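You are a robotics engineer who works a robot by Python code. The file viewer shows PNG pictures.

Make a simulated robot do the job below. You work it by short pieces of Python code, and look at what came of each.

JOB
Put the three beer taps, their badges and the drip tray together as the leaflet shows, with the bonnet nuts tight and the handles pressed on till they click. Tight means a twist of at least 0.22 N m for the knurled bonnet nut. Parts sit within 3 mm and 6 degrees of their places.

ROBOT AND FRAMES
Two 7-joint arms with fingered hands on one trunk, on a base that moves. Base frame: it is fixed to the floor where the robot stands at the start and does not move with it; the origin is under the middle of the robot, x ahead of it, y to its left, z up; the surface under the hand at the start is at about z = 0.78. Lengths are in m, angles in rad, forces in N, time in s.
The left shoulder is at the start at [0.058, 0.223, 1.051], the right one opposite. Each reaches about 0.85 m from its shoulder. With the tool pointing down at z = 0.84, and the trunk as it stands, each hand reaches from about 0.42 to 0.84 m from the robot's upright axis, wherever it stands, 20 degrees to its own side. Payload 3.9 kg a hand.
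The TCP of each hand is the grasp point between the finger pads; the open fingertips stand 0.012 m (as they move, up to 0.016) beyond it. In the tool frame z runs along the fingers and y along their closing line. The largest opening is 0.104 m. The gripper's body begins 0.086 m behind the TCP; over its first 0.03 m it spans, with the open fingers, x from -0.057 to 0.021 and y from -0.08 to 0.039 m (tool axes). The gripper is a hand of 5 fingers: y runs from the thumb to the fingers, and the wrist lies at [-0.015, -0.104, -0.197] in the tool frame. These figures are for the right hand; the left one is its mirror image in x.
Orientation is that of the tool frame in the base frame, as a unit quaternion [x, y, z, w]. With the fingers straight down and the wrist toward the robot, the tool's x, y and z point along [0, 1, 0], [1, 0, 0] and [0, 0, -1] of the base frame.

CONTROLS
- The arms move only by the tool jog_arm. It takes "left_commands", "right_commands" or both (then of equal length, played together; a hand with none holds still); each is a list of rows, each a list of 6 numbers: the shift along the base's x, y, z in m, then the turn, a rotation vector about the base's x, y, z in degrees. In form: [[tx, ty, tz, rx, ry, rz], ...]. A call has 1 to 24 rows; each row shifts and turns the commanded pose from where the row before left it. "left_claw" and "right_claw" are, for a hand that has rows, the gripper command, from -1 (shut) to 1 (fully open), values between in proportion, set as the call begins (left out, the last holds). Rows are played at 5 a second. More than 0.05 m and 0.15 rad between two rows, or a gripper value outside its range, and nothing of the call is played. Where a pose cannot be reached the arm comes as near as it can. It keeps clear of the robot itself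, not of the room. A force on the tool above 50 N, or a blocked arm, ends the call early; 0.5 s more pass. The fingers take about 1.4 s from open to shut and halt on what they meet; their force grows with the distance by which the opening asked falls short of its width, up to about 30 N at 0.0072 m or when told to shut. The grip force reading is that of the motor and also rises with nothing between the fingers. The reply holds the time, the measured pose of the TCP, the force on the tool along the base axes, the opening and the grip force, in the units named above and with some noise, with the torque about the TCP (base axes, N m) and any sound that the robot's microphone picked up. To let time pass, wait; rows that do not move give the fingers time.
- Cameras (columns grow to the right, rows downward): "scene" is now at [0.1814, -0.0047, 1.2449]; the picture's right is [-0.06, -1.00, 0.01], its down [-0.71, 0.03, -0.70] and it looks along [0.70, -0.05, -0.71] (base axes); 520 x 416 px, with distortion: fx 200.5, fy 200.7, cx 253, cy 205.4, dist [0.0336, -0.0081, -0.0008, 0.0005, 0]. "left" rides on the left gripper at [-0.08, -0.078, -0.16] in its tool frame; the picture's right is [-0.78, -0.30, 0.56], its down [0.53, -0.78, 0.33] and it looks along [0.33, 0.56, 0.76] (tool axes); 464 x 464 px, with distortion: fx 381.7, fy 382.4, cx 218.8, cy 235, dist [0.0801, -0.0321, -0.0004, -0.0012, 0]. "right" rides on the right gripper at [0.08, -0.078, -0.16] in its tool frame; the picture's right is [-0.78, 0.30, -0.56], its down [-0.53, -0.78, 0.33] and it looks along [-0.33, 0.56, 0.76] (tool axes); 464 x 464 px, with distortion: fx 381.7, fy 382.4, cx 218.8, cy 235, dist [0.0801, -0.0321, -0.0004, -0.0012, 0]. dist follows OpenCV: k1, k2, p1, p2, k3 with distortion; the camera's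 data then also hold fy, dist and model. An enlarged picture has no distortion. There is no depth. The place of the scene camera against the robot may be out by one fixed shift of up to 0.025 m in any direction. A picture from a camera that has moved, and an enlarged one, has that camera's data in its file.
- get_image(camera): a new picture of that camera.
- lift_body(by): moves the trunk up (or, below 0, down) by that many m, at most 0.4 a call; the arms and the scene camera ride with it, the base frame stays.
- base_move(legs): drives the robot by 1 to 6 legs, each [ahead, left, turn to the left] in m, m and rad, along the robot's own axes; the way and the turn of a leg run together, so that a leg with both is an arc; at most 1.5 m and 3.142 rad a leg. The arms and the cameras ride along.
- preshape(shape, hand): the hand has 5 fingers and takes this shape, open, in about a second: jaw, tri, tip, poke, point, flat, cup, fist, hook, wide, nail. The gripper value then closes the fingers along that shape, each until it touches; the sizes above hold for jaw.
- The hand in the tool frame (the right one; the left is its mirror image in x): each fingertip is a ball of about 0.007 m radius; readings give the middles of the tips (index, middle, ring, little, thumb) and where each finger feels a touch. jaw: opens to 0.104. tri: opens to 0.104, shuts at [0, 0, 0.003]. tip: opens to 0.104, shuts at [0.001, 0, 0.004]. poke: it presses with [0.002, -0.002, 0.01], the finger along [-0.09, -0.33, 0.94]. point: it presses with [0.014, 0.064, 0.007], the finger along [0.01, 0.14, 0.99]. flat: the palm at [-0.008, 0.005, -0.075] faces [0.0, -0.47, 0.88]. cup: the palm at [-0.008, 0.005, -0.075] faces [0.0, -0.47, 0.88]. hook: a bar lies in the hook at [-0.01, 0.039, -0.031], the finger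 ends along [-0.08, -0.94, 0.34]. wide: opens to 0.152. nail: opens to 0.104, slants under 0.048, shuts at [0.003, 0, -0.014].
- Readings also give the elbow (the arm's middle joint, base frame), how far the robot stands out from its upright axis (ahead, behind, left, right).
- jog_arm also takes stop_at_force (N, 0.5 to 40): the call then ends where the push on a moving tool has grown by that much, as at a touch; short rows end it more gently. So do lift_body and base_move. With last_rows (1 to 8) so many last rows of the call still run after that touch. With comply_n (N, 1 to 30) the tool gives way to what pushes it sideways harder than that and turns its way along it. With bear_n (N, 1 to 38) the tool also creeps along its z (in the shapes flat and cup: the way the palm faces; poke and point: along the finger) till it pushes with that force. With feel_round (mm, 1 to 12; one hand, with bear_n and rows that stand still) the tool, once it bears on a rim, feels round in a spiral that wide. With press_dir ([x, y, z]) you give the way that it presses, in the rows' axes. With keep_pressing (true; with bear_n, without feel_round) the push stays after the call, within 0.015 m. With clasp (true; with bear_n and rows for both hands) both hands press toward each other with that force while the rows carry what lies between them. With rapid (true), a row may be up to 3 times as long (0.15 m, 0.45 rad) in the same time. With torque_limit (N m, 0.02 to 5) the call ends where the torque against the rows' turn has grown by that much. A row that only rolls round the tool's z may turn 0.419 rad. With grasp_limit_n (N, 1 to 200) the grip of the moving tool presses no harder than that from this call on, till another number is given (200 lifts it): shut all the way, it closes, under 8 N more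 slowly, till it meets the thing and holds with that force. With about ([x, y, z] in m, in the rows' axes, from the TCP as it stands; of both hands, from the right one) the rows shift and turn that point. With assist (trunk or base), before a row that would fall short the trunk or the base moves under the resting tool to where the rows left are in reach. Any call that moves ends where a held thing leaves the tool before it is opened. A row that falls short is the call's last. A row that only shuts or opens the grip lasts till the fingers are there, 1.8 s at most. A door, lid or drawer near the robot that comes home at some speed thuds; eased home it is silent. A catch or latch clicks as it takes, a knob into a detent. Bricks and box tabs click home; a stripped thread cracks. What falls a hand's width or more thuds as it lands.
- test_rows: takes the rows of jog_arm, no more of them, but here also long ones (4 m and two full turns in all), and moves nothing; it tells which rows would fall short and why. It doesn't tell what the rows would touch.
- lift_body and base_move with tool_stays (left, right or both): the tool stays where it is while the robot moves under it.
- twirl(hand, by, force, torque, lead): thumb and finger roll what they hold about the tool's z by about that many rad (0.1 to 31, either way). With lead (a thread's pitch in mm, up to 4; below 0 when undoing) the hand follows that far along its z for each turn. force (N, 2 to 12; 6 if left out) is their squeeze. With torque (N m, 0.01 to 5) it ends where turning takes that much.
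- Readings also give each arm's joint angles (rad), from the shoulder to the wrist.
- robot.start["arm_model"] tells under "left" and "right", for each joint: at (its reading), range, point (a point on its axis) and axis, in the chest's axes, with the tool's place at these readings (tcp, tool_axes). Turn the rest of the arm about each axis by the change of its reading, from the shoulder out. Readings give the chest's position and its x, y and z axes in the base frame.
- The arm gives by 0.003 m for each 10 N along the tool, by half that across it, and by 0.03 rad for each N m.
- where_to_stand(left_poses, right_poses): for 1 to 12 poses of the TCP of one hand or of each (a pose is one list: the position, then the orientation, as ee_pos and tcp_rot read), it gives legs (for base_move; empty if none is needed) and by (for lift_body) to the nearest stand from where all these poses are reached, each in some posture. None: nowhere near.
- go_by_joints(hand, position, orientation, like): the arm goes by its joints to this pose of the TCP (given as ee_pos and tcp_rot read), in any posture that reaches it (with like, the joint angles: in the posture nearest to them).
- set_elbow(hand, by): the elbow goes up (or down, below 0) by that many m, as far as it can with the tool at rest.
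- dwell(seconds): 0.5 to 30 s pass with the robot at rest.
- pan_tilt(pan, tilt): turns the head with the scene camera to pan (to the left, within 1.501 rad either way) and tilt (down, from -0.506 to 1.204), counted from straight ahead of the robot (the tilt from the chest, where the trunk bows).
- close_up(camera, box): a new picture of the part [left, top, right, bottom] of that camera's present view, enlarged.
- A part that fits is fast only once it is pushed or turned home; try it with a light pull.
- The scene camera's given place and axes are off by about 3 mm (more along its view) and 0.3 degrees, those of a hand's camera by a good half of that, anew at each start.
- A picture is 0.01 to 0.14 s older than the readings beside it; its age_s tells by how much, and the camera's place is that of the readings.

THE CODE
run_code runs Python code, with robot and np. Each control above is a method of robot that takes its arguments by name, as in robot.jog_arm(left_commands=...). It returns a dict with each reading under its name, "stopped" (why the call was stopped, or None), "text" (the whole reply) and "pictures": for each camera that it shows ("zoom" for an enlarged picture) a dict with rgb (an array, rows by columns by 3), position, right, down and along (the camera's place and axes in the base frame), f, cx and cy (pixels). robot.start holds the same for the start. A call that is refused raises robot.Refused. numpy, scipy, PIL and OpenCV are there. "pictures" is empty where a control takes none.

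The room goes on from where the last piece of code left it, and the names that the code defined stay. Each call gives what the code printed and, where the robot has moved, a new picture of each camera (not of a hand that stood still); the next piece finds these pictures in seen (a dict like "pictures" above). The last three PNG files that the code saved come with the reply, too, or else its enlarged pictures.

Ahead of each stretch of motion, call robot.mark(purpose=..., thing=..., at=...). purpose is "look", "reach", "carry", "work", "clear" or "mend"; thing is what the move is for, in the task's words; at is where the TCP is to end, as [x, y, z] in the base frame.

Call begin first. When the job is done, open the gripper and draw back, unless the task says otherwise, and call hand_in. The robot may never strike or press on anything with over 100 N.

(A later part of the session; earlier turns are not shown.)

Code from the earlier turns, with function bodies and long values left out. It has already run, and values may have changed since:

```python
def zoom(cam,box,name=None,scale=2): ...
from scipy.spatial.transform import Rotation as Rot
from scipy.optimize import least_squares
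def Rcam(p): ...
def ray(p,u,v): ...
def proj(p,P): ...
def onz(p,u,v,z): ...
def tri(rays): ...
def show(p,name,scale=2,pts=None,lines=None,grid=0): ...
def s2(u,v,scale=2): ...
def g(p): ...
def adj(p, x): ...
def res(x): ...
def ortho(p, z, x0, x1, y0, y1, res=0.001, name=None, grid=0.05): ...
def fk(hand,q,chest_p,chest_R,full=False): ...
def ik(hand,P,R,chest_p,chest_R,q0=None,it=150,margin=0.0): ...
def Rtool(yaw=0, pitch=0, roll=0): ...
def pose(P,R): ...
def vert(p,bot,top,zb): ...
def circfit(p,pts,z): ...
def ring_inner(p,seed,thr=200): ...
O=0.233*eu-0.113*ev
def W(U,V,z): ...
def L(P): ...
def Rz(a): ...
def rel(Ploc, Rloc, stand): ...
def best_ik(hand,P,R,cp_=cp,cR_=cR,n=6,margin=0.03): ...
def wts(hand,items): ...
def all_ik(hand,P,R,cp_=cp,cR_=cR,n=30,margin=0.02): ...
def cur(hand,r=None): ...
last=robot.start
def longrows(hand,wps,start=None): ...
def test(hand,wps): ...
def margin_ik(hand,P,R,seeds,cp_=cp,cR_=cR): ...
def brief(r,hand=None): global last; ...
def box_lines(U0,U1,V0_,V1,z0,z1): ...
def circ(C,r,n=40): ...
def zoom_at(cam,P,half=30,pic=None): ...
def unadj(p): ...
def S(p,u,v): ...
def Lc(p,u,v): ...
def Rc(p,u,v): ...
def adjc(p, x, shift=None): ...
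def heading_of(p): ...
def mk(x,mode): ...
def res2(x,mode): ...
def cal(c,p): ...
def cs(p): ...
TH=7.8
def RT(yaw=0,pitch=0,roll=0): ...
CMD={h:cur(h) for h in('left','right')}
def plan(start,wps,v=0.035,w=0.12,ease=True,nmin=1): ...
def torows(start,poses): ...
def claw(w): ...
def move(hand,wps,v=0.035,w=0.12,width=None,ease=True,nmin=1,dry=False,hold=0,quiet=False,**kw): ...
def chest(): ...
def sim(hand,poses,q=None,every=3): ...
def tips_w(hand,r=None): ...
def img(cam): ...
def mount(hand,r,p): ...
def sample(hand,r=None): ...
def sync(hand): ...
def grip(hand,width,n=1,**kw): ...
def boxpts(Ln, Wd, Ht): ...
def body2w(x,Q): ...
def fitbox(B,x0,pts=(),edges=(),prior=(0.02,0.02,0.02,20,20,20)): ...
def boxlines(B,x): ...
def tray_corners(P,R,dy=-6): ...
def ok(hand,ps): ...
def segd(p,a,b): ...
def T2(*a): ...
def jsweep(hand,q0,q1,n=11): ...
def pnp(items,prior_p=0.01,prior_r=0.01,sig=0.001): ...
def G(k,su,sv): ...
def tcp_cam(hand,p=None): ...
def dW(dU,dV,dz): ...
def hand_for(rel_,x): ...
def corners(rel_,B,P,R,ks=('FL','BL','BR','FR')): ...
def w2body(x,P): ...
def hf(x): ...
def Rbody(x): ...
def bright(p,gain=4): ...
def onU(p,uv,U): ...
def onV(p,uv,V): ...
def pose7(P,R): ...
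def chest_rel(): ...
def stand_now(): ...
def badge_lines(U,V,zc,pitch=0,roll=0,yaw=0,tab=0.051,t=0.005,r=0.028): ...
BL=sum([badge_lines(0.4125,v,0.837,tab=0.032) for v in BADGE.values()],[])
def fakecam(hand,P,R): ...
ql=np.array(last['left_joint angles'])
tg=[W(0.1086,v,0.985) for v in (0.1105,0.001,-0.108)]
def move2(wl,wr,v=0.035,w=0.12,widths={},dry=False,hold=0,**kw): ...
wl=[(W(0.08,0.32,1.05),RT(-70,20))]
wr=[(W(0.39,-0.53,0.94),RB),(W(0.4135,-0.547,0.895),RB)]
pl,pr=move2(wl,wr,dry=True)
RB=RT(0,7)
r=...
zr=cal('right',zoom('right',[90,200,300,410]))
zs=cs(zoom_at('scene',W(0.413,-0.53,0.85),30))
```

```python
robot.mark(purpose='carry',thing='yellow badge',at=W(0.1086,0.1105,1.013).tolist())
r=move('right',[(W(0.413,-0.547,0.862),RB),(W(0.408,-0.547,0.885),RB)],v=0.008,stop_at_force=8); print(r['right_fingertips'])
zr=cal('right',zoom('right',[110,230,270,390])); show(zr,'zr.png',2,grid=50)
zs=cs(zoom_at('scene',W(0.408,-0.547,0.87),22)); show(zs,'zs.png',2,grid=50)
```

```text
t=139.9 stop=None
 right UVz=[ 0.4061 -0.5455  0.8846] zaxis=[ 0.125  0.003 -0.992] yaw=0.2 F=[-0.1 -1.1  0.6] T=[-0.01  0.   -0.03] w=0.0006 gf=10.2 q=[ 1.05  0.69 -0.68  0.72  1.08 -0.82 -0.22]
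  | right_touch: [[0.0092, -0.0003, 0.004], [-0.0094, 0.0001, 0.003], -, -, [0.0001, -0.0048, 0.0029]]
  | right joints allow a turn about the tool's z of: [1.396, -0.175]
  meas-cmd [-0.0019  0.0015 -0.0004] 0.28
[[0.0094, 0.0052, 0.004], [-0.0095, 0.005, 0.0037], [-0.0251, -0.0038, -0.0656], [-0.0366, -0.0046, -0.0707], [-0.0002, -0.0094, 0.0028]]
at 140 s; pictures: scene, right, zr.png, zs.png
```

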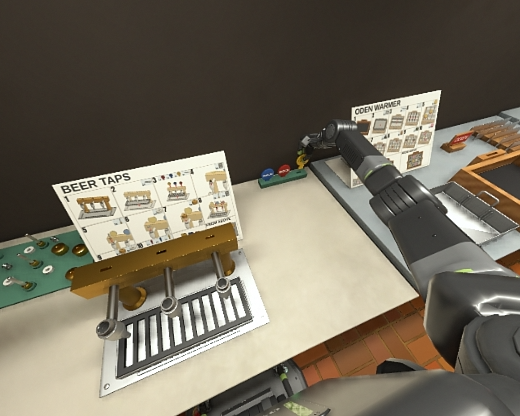

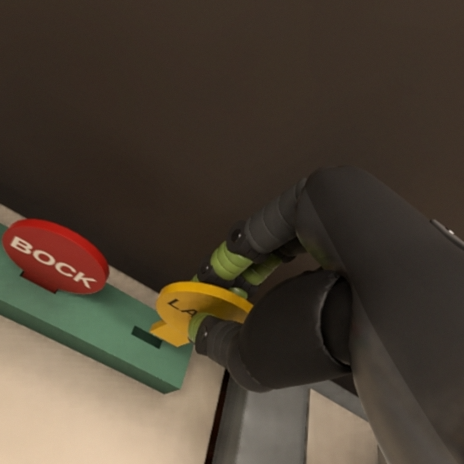

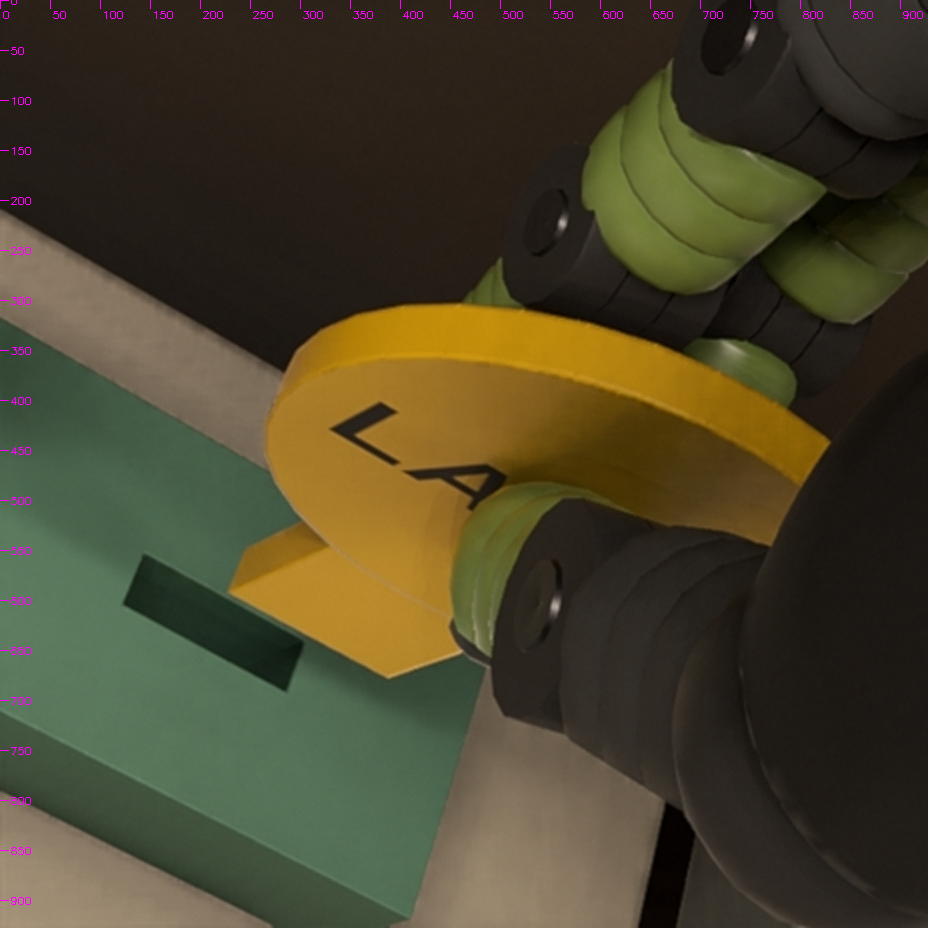

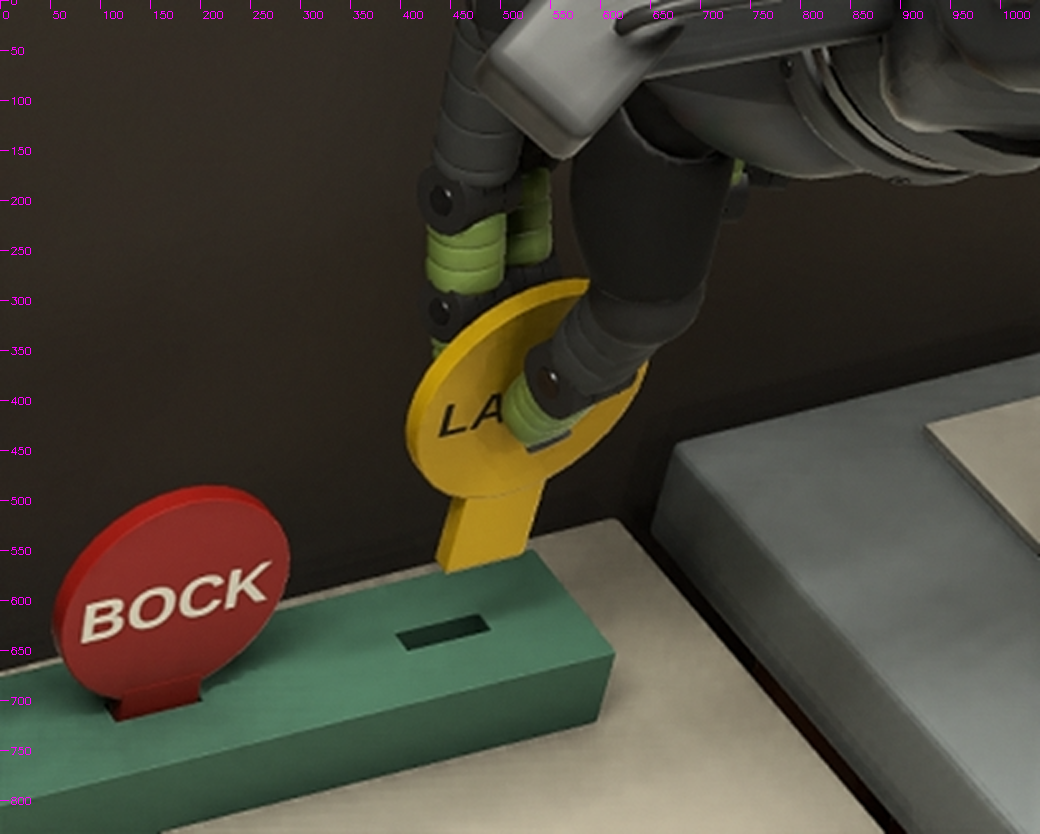

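```python
def cdist(p,curve,uv):
    q=proj(p,curve); a=q[:-1]; b=q[1:]; u=np.array(s2(*uv)); d=b-a
    t=np.clip(((u-a)*d).sum(1)/np.maximum((d*d).sum(1),1e-12),0,1); e=u-(a+t[:,None]*d); i=np.argmin((e*e).sum(1))
    return np.sign(d[i,0]*e[i,1]-d[i,1]*e[i,0])*np.linalg.norm(e[i])
def Wv(X): X=np.atleast_2d(X); return X@Rz(TH).T+O
def Lv(X): X=np.atleast_2d(X); return (X-O)@Rz(TH)
def badge_model(sh):
    r,t,tab,wd=sh; a=np.linspace(0,2*np.pi,181); M={}
    for s,n in ((-1,'f'),(1,'b')):
        M[n+'c']=np.c_[np.full(181,s*t/2),r*np.cos(a),r*np.sin(a)]
        for sv,m in ((1,'l'),(-1,'r')):
            M[n+m]=np.array([[s*t/2,sv*wd/2,-tab]]); M[n+m+'e']=np.array([[s*t/2,sv*wd/2,-tab],[s*t/2,sv*wd/2,-0.02]])
        M[n+'bot']=np.r_[M[n+'l'],M[n+'r']]
    M['lbot']=np.r_[M['fl'],M['bl']]
    return M
def place(x,X): return Wv(X@Rot.from_rotvec(x[3:6]).as_matrix().T+x[:3])
def res_model(x,M,p,marks):
    r=[]
    for k,v in marks.items():
        X=place(x,M[k])
        if len(X)==1: r+=list(2*(proj(p,X)[0]-s2(*v)))
        else: r+=[2*cdist(p,X,uv) for uv in v]
    return r
def shifted(p,d): return {**p,'position':np.array(p['position'])+dW(*d)}
def slot_model(l=0.0213,w=0.006): return {'fl':np.array([[-w/2,l/2,0]]),'bl':np.array([[w/2,l/2,0]]),'fr':np.array([[-w/2,-l/2,0]]),'br':np.array([[w/2,-l/2,0]])}
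def mlines(x,M): return [place(x,v) for v in M.values() if len(v)>1]
mr={'fl':(228,592),'bl':(245,549),'fr':(388,678),'fle':[(331,547)],'ble':[(301,522)],'fre':[(461,653)],
    'fc':[(267,440),(440,358),(550,370),(650,400),(740,452),(803,508),(300,517),(331,547),(400,595),(448,620)],'bc':[(300,343),(350,315),(440,304),(550,316),(650,341),(740,380),(828,440)]}
ms={'fl':(446,572),'bl':(437,558),'fr':(524,554),'fle':[(464,498)],'fre':[(543,482)],'fc':[(418,445),(464,498),(500,495),(543,482),(600,443),(640,392),(585,290),(530,302),(470,345)],'bc':[(407,425),(420,385),(470,325),(530,289),(585,279)]}
sr={'bl':(143,554),'fl':(123,604),'fr':(287,691),'br':(304,644)}; ss={'bl':(396,633),'fl':(409,650),'fr':(490,629),'br':(478,614)}
def f(x):
    M=badge_model(x[6:10]); ps=shifted(zs,x[10:13]); S=slot_model(x[16],x[17]); xs=np.r_[x[13:16],0,0,0]
    return np.r_[res_model(x,M,zr,mr),res_model(x,M,ps,ms),res_model(xs,S,zr,sr),res_model(xs,S,ps,ss),x[10:13]/0.001,(x[15]-0.805)/0.001]
x0=np.r_[0.406,-0.547,0.882,0,-0.1,0,0.028,0.005,0.051,0.02,0,0,0,0.4135,-0.547,0.805,0.0213,0.006]
s=least_squares(f,x0,x_scale=0.001,loss='soft_l1',f_scale=2); x=s.x
print(np.round(x,4),np.degrees(x[3:6]).round(1),np.sqrt(np.mean(s.fun**2)))
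BSH=x[6:10].copy()
show(zr,'zr.png',2,lines=mlines(x,badge_model(BSH))); show(shifted(zs,x[10:13]),'zs.png',2,lines=mlines(x,badge_model(BSH)))
xb=x[:6].copy()
```

```text
[ 0.4024 -0.5475  0.8802  0.0024 -0.0673 -0.008   0.0279  0.0049  0.0482  0.0197 -0.0011 -0.0023 -0.0002  0.4121 -0.5474  0.8044  0.0219  0.0061] [ 0.1 -3.9 -0.5] 2.654009236460437
at 140 s; pictures: zr.png, zs.png
```

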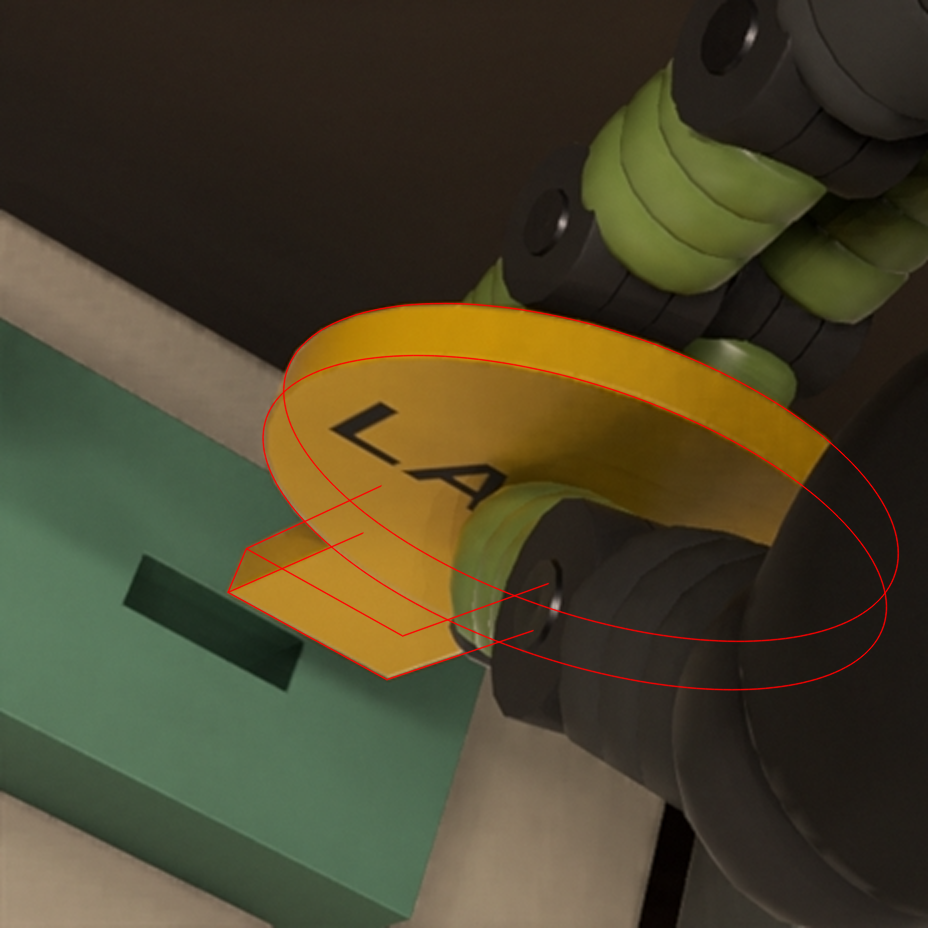

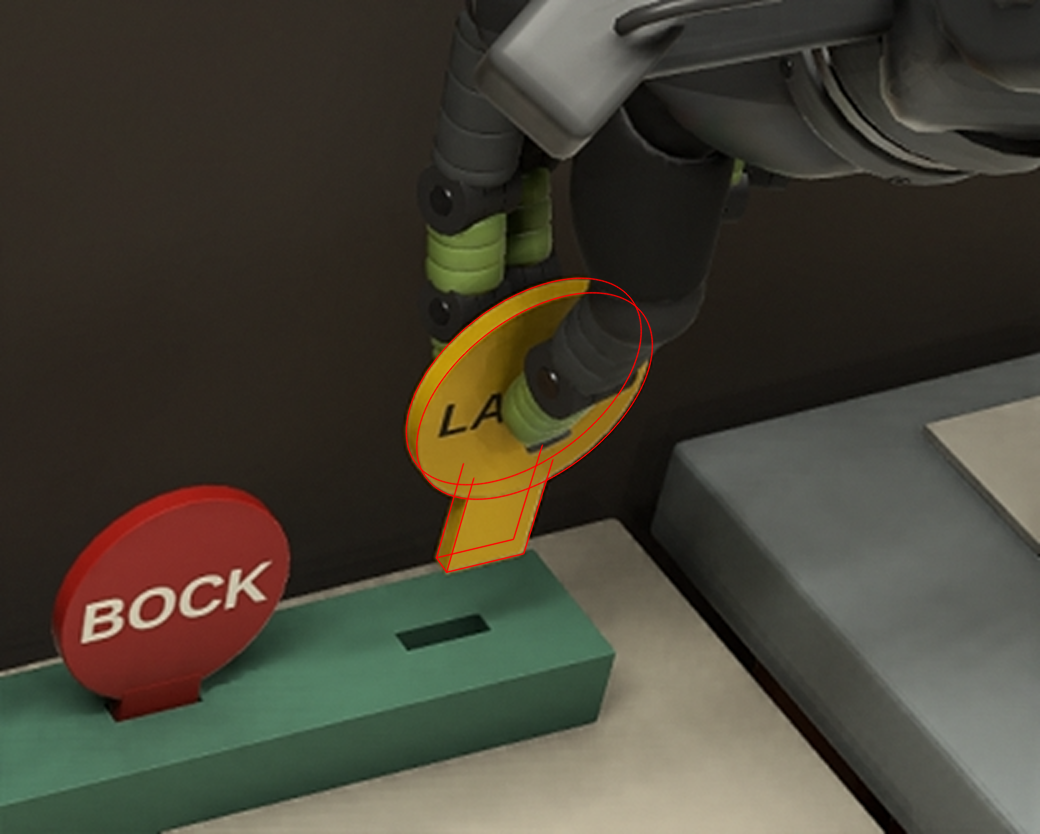

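```python
RS=RT(0.4,3.1)
wps=[(W(0.36,-0.525,0.935),RB),(W(0.17,-0.33,1.055),RT(0,5)),(W(0.113,-0.08,1.075),RS),(W(0.110,0.09,1.066),RS),(W(0.1096,0.1115,1.042),RS)]
ps=plan(CMD['right'],wps,v=0.04); print(len(ps)); good=ok('right',ps); q=sim('right',ps)
if good:
    r=move('right',wps,v=0.04,hold=1); print(r['right_fingertips'])
    zr=cal('right',zoom('right',[110,260,230,380])); show(zr,'zr.png',2,grid=50)
    zl=cal('left',zoom_at('left',W(0.1086,0.1105,1.005),60)); show(zl,'zl.png',2,grid=50)
```

```text
23
0 0.0001 [ 1.02  0.74 -0.69  0.85  1.04 -0.86 -0.13] tcp [ 0.396 -0.543  0.898] elb [-0.031 -0.512  1.077] wr [ 0.269 -0.558  1.081]
3 0.0 [ 0.88  0.99 -0.66  1.45  0.98 -1.05  0.27] tcp [ 0.323 -0.501  0.964] elb [-0.097 -0.568  1.088] wr [ 0.196 -0.516  1.147]
6 0.0001 [ 0.84  1.14 -0.62  1.93  0.95 -1.28  0.61] tcp [ 0.239 -0.427  1.019] elb [-0.13  -0.592  1.11 ] wr [ 0.115 -0.442  1.205]
9 0.0002 [ 0.95  1.05 -0.64  2.25  0.92 -1.6   0.89] tcp [ 0.174 -0.338  1.053] elb [-0.102 -0.578  1.107] wr [ 0.052 -0.353  1.241]
12 0.0001 [ 1.12  0.72 -0.8   2.36  0.84 -1.94  1.14] tcp [ 0.137 -0.235  1.067] elb [-0.016 -0.505  1.095] wr [ 0.019 -0.25   1.256]
15 0.0001 [ 1.44  0.39 -1.17  2.25  0.91 -2.01  1.53] tcp [ 0.116 -0.115  1.075] elb [ 0.057 -0.409  1.159] wr [ 0.    -0.131  1.265]
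18 0.0001 [ 1.53  0.03 -1.31  1.96  0.88 -2.    1.66] tcp [0.11  0.006 1.073] elb [ 0.078 -0.29   1.185] wr [-0.005 -0.01   1.265]
21 0.0 [ 1.54 -0.24 -1.39  1.63  0.82 -1.91  1.66] tcp [0.11  0.103 1.055] elb [ 0.063 -0.202  1.187] wr [-0.005  0.087  1.246]
22 0.0 [ 1.52 -0.26 -1.41  1.61  0.8  -1.89  1.67] tcp [0.11  0.112 1.042] elb [ 0.061 -0.196  1.181] wr [-0.005  0.096  1.233]
t=145.6 stop=None
 right UVz=[0.1096 0.1125 1.0387] zaxis=[ 0.057  0.002 -0.998] yaw=0.6 F=[ 0.1 -0.  -0.4] T=[-0.02  0.02  0.  ] w=0.0005 gf=9.7 q=[ 1.76 -0.24 -1.6   1.63  1.06 -1.68  1.84]
  | right_touch: [[0.008, 0.0011, 0.0039], [-0.009, 0.0008, 0.0026], -, -, [-0.0002, -0.0043, 0.0031]]
  | right joints allow a turn about the tool's z of: [0.524, -2.793]
  meas-cmd [ 0.      0.001  -0.0033] 0.3
[[0.0094, 0.0052, 0.004], [-0.0095, 0.005, 0.0037], [-0.0251, -0.0038, -0.0656], [-0.0366, -0.0046, -0.0707], [-0.0002, -0.0094, 0.0028]]
at 146 s; pictures: scene, right, zr.png, zl.png
```

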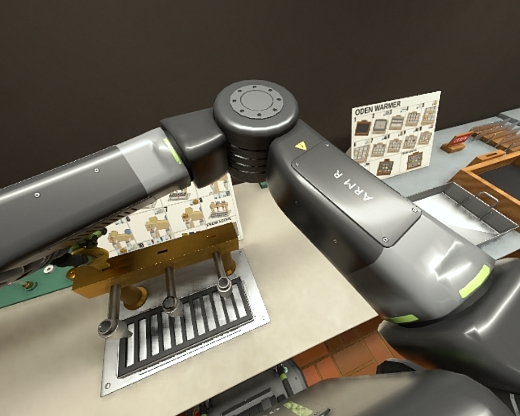

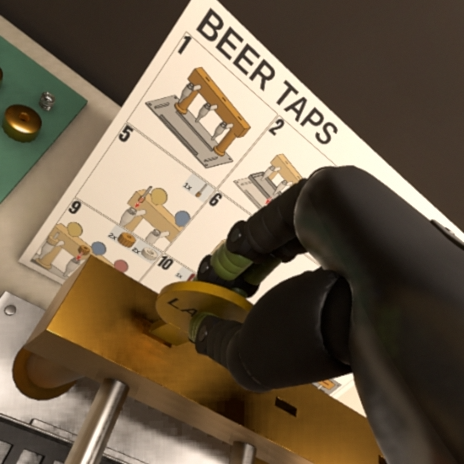

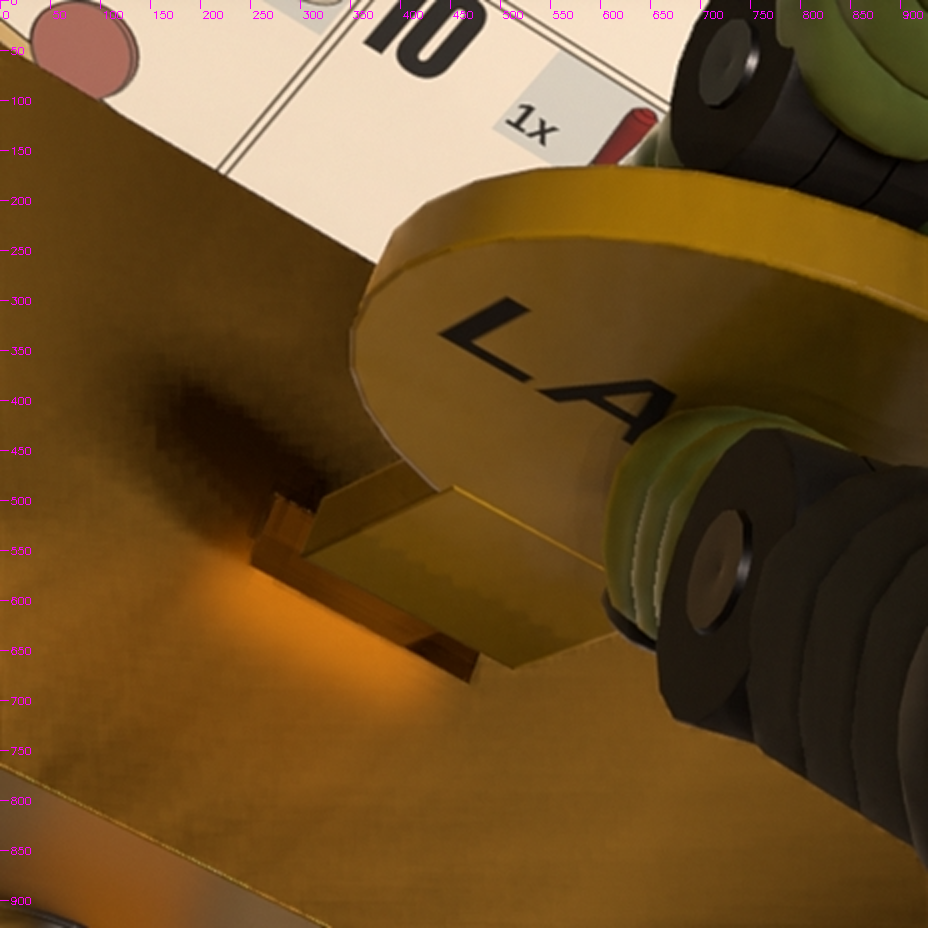

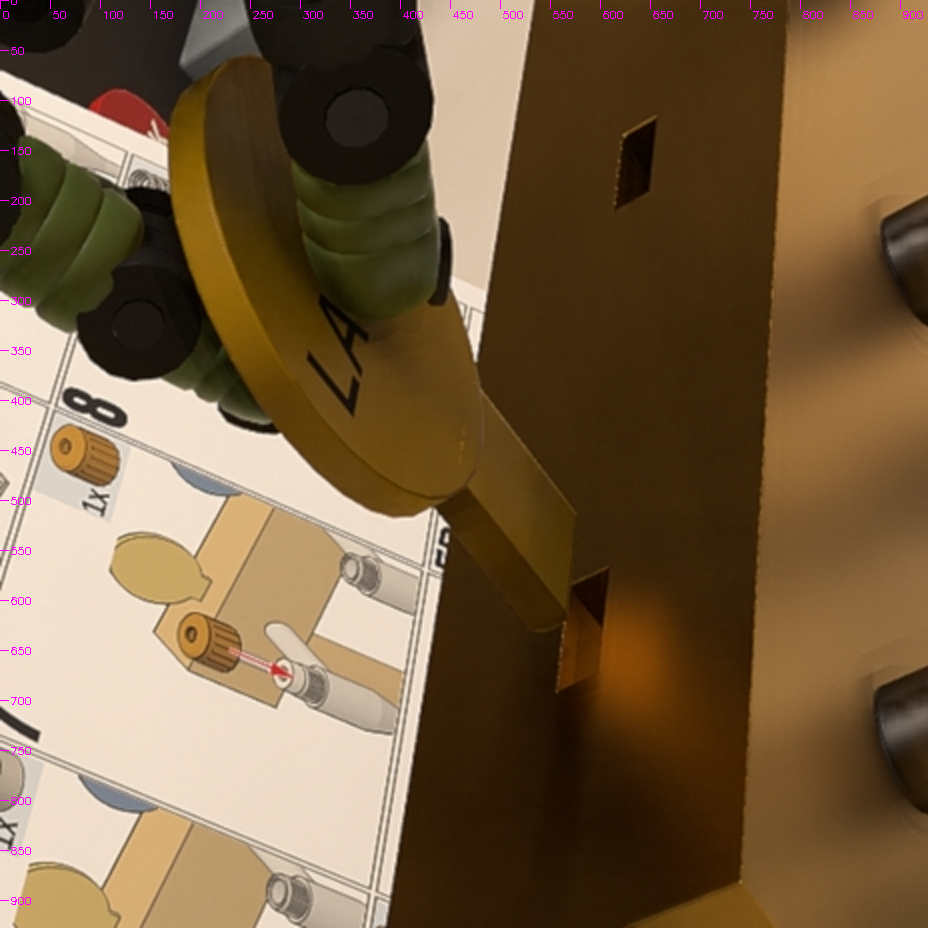

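```python
def fit_badge(views,V,x0=None,verbose=True):
    """views: [(pic,badge marks,slot marks)], first is the reference"""
    M=badge_model(BSH); S=slot_model(0.0215,0.0060); n=len(views)
    def f(x):
        r=[]; xs=np.r_[x[6:9],0,0,x[9]]
        for i,(p,mb,msl) in enumerate(views):
            if i: p=shifted(p,x[7+3*i:10+3*i])
            r+=res_model(x,M,p,mb)+res_model(xs,S,p,msl)
        return np.r_[r,x[10:]/0.002,x[9]/0.005,(x[8]-0.979)/0.003]
    if x0 is None: x0=np.r_[0.1086,V,1.035,0,0,0,0.1086,V,0.979,0,np.zeros(3*n-3)]
    s=least_squares(f,x0,x_scale=0.001,loss='soft_l1',f_scale=2); x=s.x
    tabc=Lv(place(x,np.array([[0,0,-BSH[2]]])))[0]
    print('tab-slot mm',np.round((tabc-x[6:9])*1000,2),'rot deg (U,V,z)',np.degrees(x[3:6]).round(2),'slot',np.round(x[6:9],4),np.degrees(x[9]).round(2),'cam shifts',np.round(x[10:],4),'rms',np.sqrt(np.mean(s.fun**2)).round(2))
    for i,(p,mb,msl) in enumerate(views):
        if i: p=shifted(p,x[7+3*i:10+3*i])
        sl=place(np.r_[x[6:9],0,0,x[9]],np.vstack([S[k] for k in ('fl','bl','br','fr','fl')]))
        show(p,'f%d.png'%i,2,lines=mlines(x,M)+[sl])
    return x,tabc-x[6:9]
mr={'fl':(302,556),'bl':(322,499),'fr':(513,668),'fre':[(618,630)],'fle':[(440,491)],'ble':[(403,461)],'fc':[(353,345),(480,241),(560,236),(700,251),(800,275),(925,318),(400,452),(440,490)],'bc':[(394,232),(470,182),(600,166),(700,170),(850,205),(925,232)]}
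sr={'fl':(251,564),'bl':(275,493),'fr':(470,683)}
ml={'fl':(566,619),'bl':(531,631),'fr':(576,514),'fle':[(467,487)],'ble':[(438,508)],'fre':[(482,392)],'fc':[(207,105),(209,190),(240,280),(300,375),(370,470),(420,497),(467,485),(483,430),(470,345)],'bc':[(172,130),(178,215),(215,310),(290,430),(350,503),(395,517)]}
sl={'fl':(599,677),'bl':(557,692),'fr':(608,568),'br':(570,583)}
xf,d=fit_badge([(zr,mr,sr),(zl,ml,sl)],0.1105)
```

```text
tab-slot mm [-1.87  0.65 10.18] rot deg (U,V,z) [0.21 0.33 0.95] slot [0.108  0.1105 0.9773] 0.19 cam shifts [-0.0032  0.0027  0.0012] rms 2.4
at 146 s; pictures: f0.png, f1.png
```

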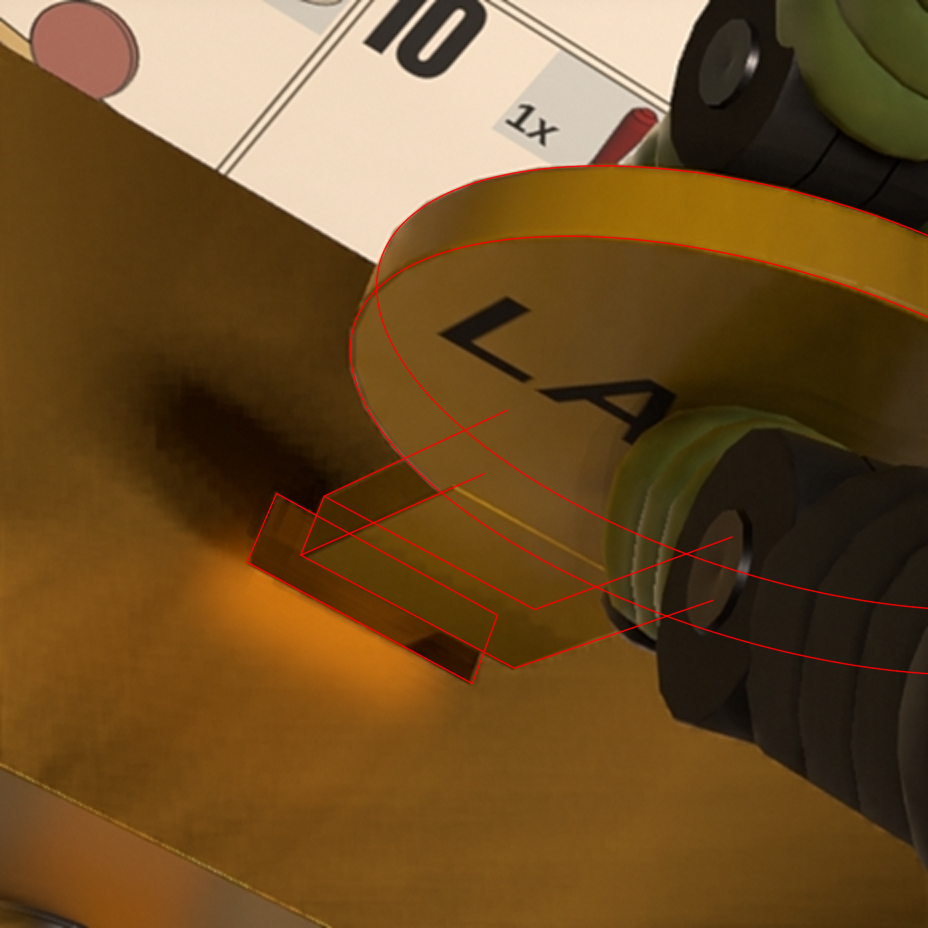

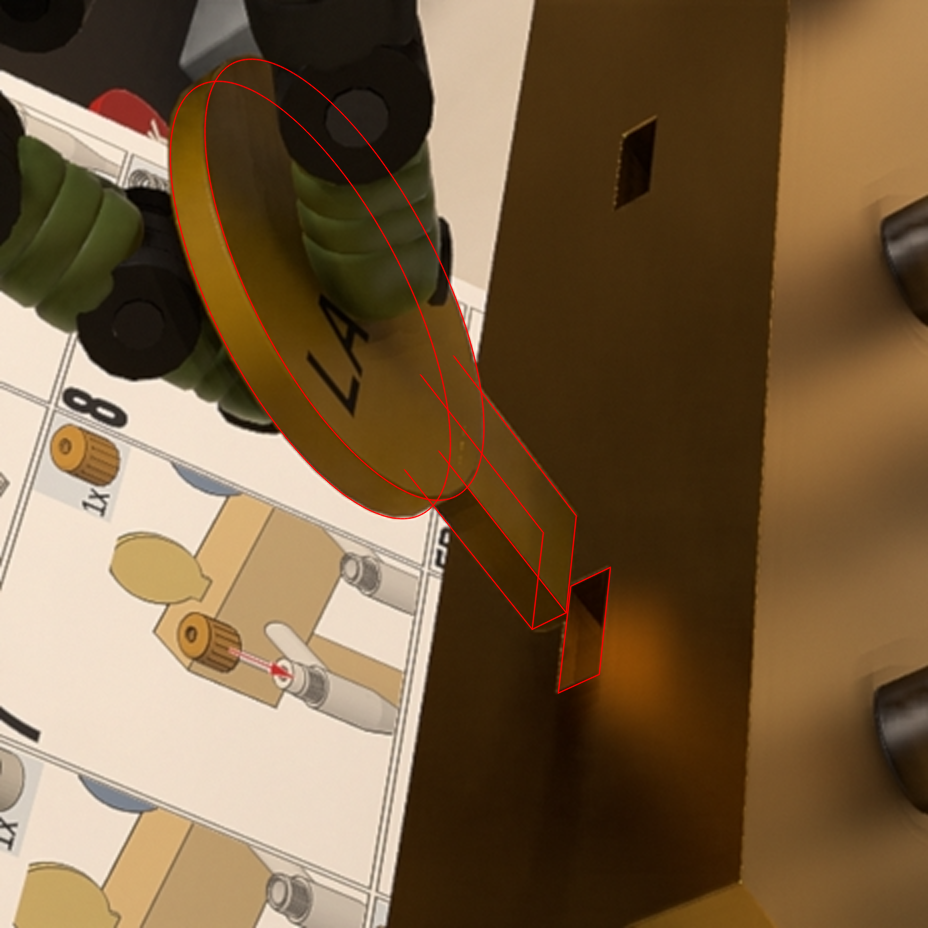

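```python
def tgt(hand,d,rot=(0,0,0),about=None,base=None):
    P,R=base or CMD[hand]; dR=Rz(TH)@Rot.from_rotvec(np.radians(rot)).as_matrix()@Rz(-TH)
    P2=P+dW(*d)
    if about is not None:
        a=dW(*about); P2=P2+a-dR@a
    return P2,dR@R
r=move('right',[tgt('right',(0.00187,-0.00065,-0.008),(0,0,-0.7))],v=0.004,hold=2)
zr=cal('right',zoom('right',[130,290,210,370])); zl=cal('left',zoom_at('left',W(0.1086,0.1105,0.985),39))
xp=xf.copy(); xp[:3]+=[0.00187,-0.00065,-0.008]; xp[5]-=np.radians(0.7)
show(zr,'zr.png',2,grid=50); show(zl,'zl.png',2,grid=50)
```

```text
t=146.8 stop=None
 right UVz=[0.1123 0.1108 1.0314] zaxis=[ 0.058  0.    -0.998] yaw=-0.0 F=[-0.1 -0.1 -0.8] T=[ 0.01 -0.01  0.  ] w=0.0005 gf=9.9 q=[ 1.75 -0.24 -1.62  1.62  1.04 -1.68  1.85]
  | left_mean force: [0.45, -0.09, -0.21]
  | right_mean force: [0.32, -0.22, -0.31]
  | right_touch: [[0.0076, 0.001, 0.0035], [-0.0088, 0.001, 0.0031], -, -, [-0.0004, -0.0043, 0.003]]
  | right joints allow a turn about the tool's z of: [0.524, -2.967]
  meas-cmd [ 0.0008 -0.     -0.0026] 0.37
at 147 s; pictures: scene, right, zr.png, zl.png
```

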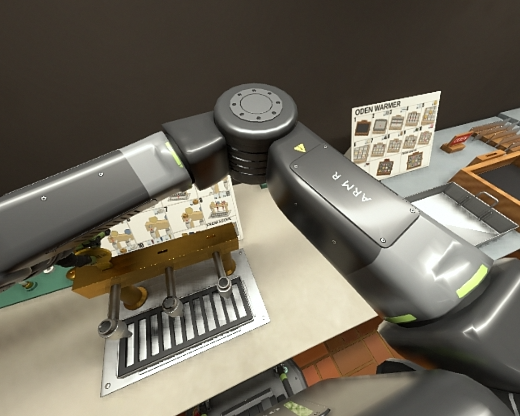

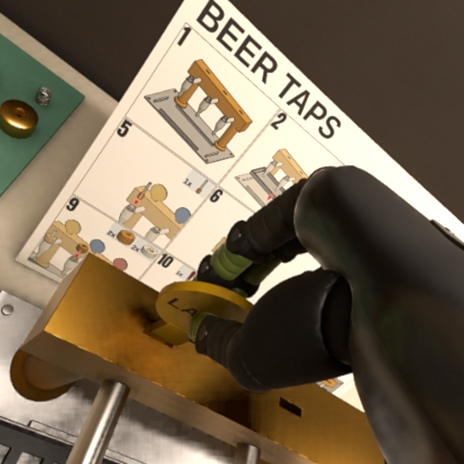

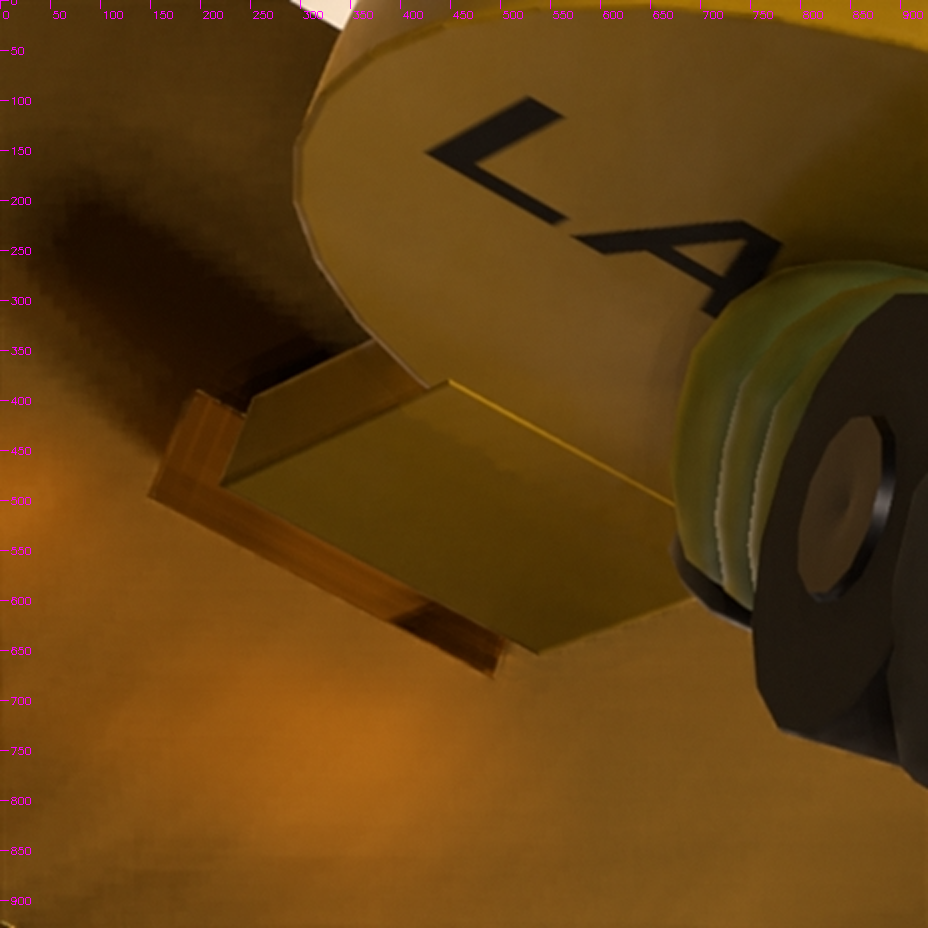

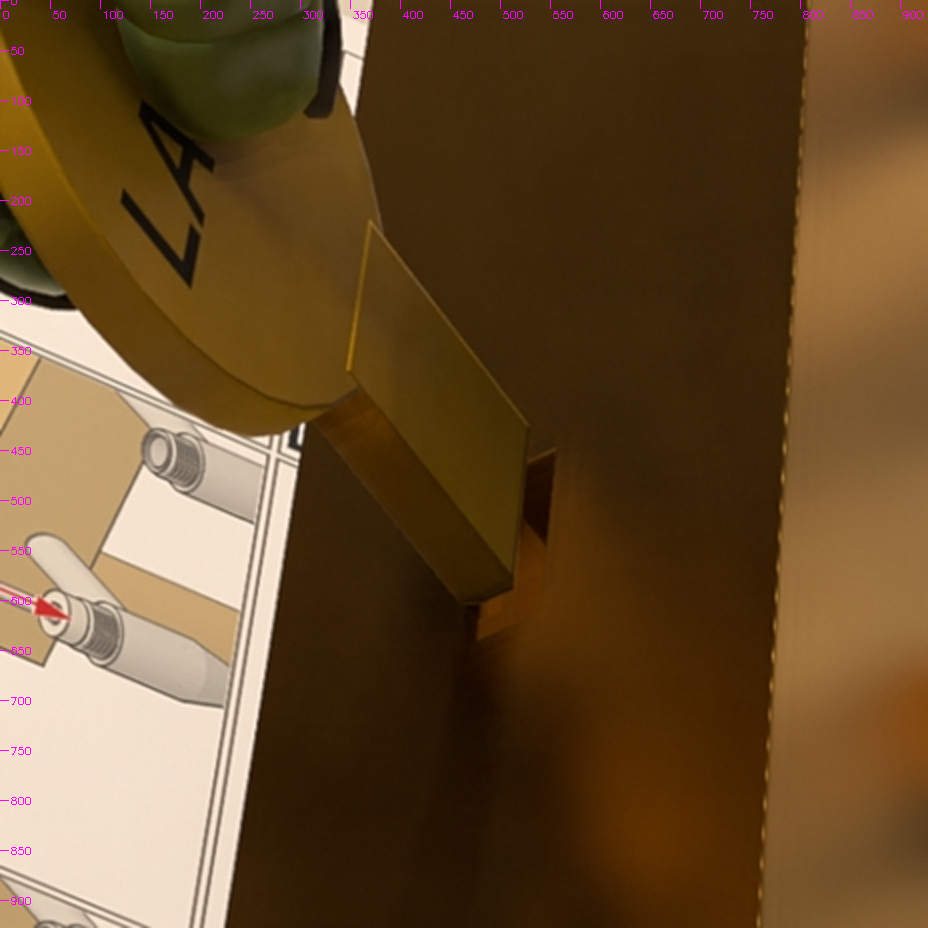

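```python
mr={'fl':(220,486),'bl':(253,397),'fr':(538,652),'fre':[(695,599)],'fle':[(428,388)],'ble':[(372,342)],'fc':[(297,200),(313,255),(360,325),(428,387),(560,3),(780,20),(925,52)]}
sr={'fl':(148,495),'bl':(198,390),'fr':(493,677)}
ml={'fl':(513,587),'bl':(464,604),'fr':(528,425),'fle':[(357,385)],'ble':[(314,417)],'fre':[(370,222)],'fc':[(305,408),(240,385),(100,205),(20,60),(360,130)],'bc':[(250,435),(150,385),(70,305)]}
sl={'bl':(477,641),'fr':(556,449)}
xf,d=fit_badge([(zr,mr,sr),(zl,ml,sl)],0.1105,xp)
```

```text
tab-slot mm [ 0.61 -1.43  2.77] rot deg (U,V,z) [0.02 0.41 0.23] slot [0.1078 0.1103 0.9769] 0.19 cam shifts [-0.0033  0.0023  0.0008] rms 3.4
at 147 s; pictures: f0.png, f1.png
```

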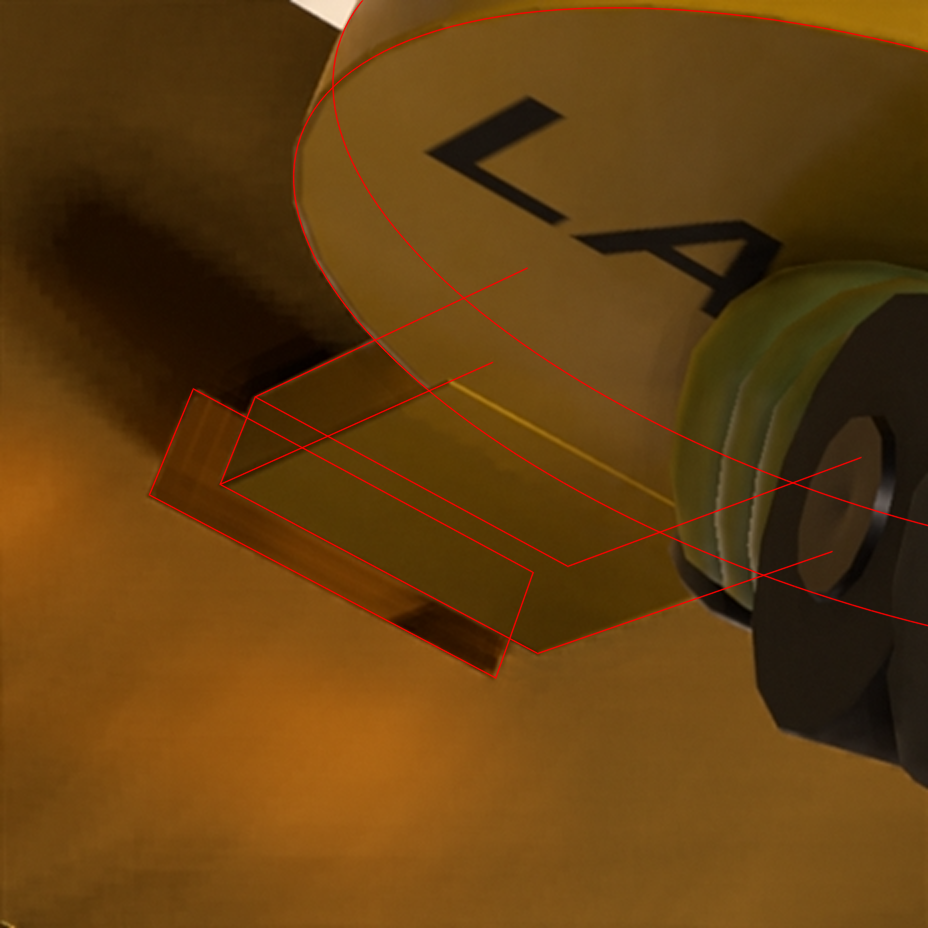

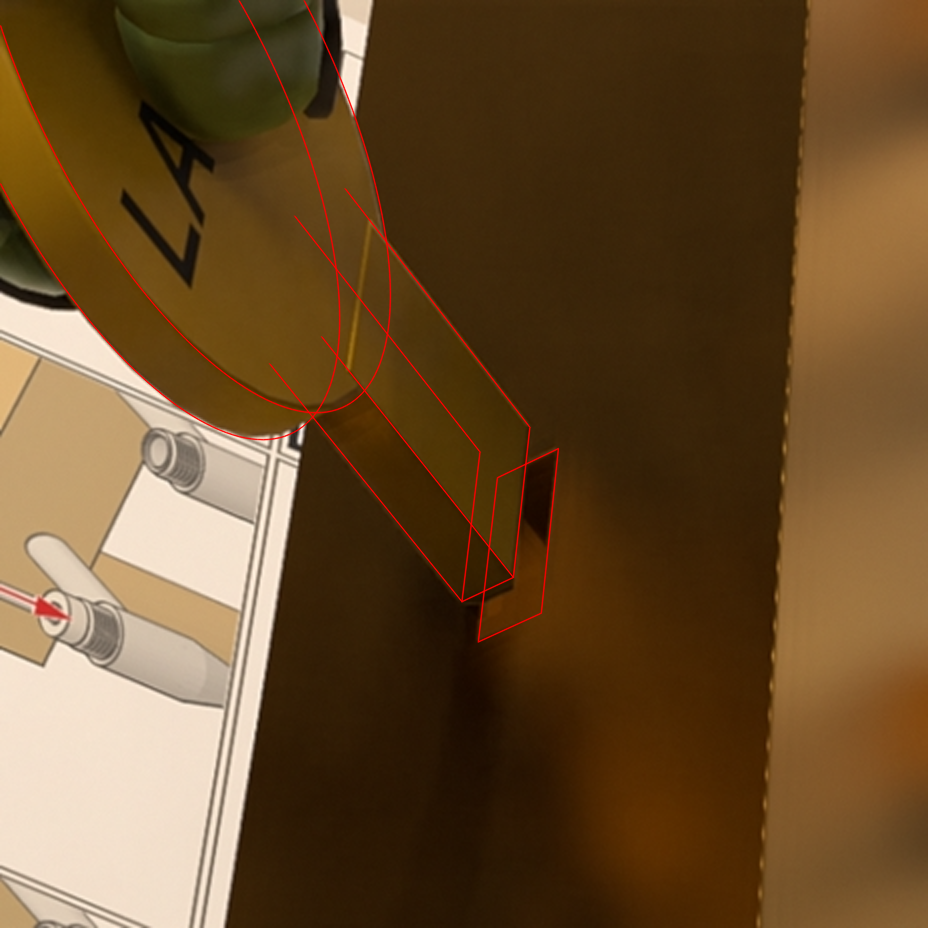

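```python
def avgpos(hand,n=4):
    return np.mean([L(tcp_cam(hand)[0]) for _ in range(n)],0)
a0=avgpos('right'); print(a0, np.std([L(tcp_cam('right')[0]) for _ in range(6)],0))
r=move('right',[tgt('right',(-0.0005,0.0012,-0.001))],v=0.004,hold=1)
a1=avgpos('right'); e=d+(a1-a0); print('moved',(a1-a0)*1000,'offset now',e*1000)
if abs(e[0])<0.0005 and abs(e[1])<0.0008:
    r=move('right',[tgt('right',(-e[0],-e[1],-0.024))],v=0.003,stop_at_force=3)
    print((avgpos('right')-a1)*1000)
zl=cal('left',zoom_at('left',W(0.1086,0.1105,0.99),45)); show(zl,'zl.png',2,grid=50)
```

```text
[0.1121 0.1114 1.0328] [0. 0. 0.]
t=147.7 stop=None
 right UVz=[0.1124 0.1131 1.0317] zaxis=[ 0.057  0.002 -0.998] yaw=-0.1 F=[ 0.4 -0.4  0. ] T=[0.02 0.03 0.  ] w=0.0008 gf=9.9 q=[ 1.75 -0.25 -1.62  1.62  1.04 -1.68  1.85]
  | right_touch: [[0.0084, 0.0017, 0.0039], [-0.0096, 0.002, 0.0043], -, -, [0.0003, -0.0037, 0.0026]]
  | right joints allow a turn about the tool's z of: [0.349, -2.793]
  meas-cmd [ 0.0014  0.0011 -0.0013] 0.28
moved [-1.0768  1.5113 -1.1928] offset now [-0.4702  0.0823  1.5792]
t=148.8 stop=stopped in row 3 (right hand): the force on the tool changed by as much as was asked; the commanded pose now lies on the row's line, as far along as the tool got
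 right UVz=[0.1103 0.1136 1.0304] zaxis=[ 0.057  0.002 -0.998] yaw=-0.0 F=[-0.3 -0.6  1.6] T=[-0.03  0.    0.  ] w=0.0013 gf=9.9 q=[ 1.75 -0.25 -1.62  1.62  1.04 -1.68  1.85]
  | right_touch: [[0.0076, 0.0012, 0.0044], [-0.0086, 0.0013, 0.0042], -, -, [0.0001, -0.0037, 0.0031]]
  | right joints allow a turn about the tool's z of: [0.349, -2.793]
  | stopped in row 3 (right hand): the force on the tool changed by as much as was asked; the commanded pose now lies on the row's line, as far along as the tool got
  meas-cmd [0. 0. 0.] 0.0
[-0.1635  0.5559 -0.3734]
at 149 s; pictures: scene, zl.png
```

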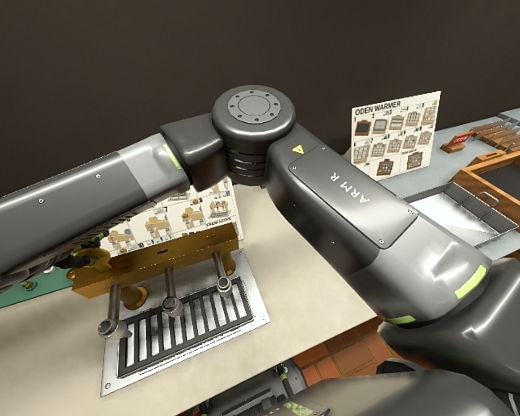

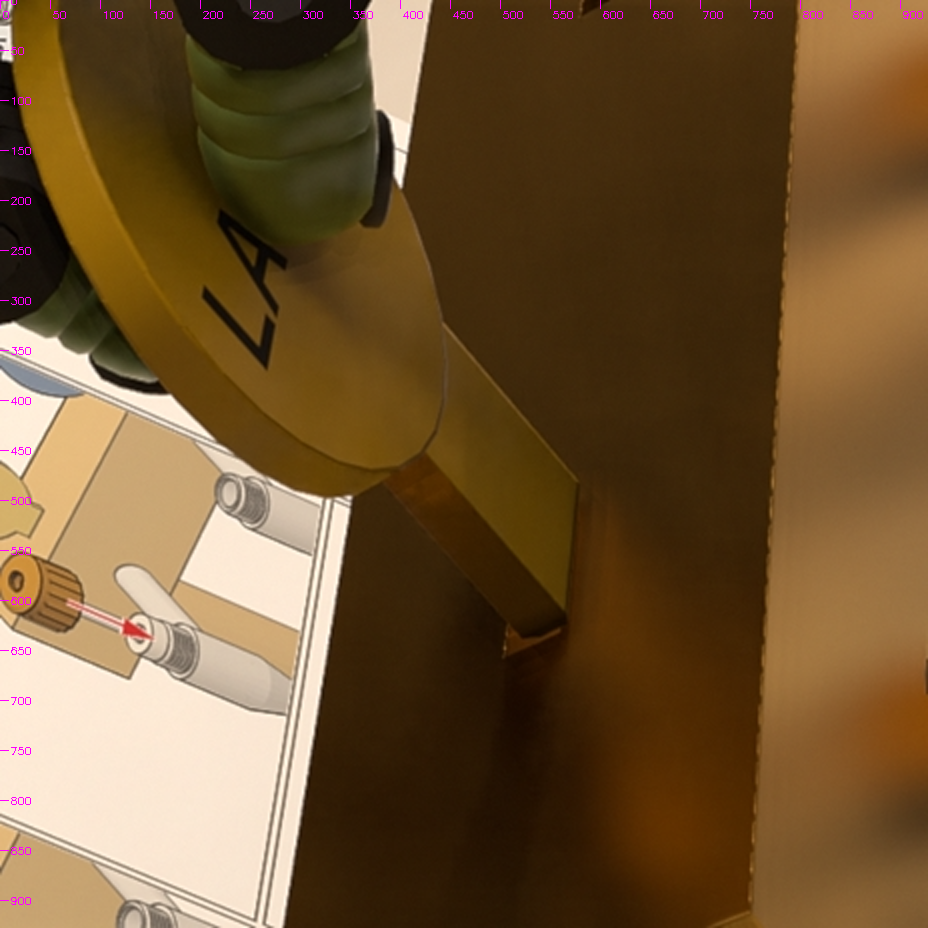

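```python
zr=cal('right',zoom('right',[130,290,210,370])); show(zr,'zr.png',2,grid=50)
zl=cal('left',zoom_at('left',W(0.1086,0.1105,0.985),39)); show(zl,'zl.png',2,grid=50)
```

```text
at 149 s; pictures: zr.png, zl.png
```

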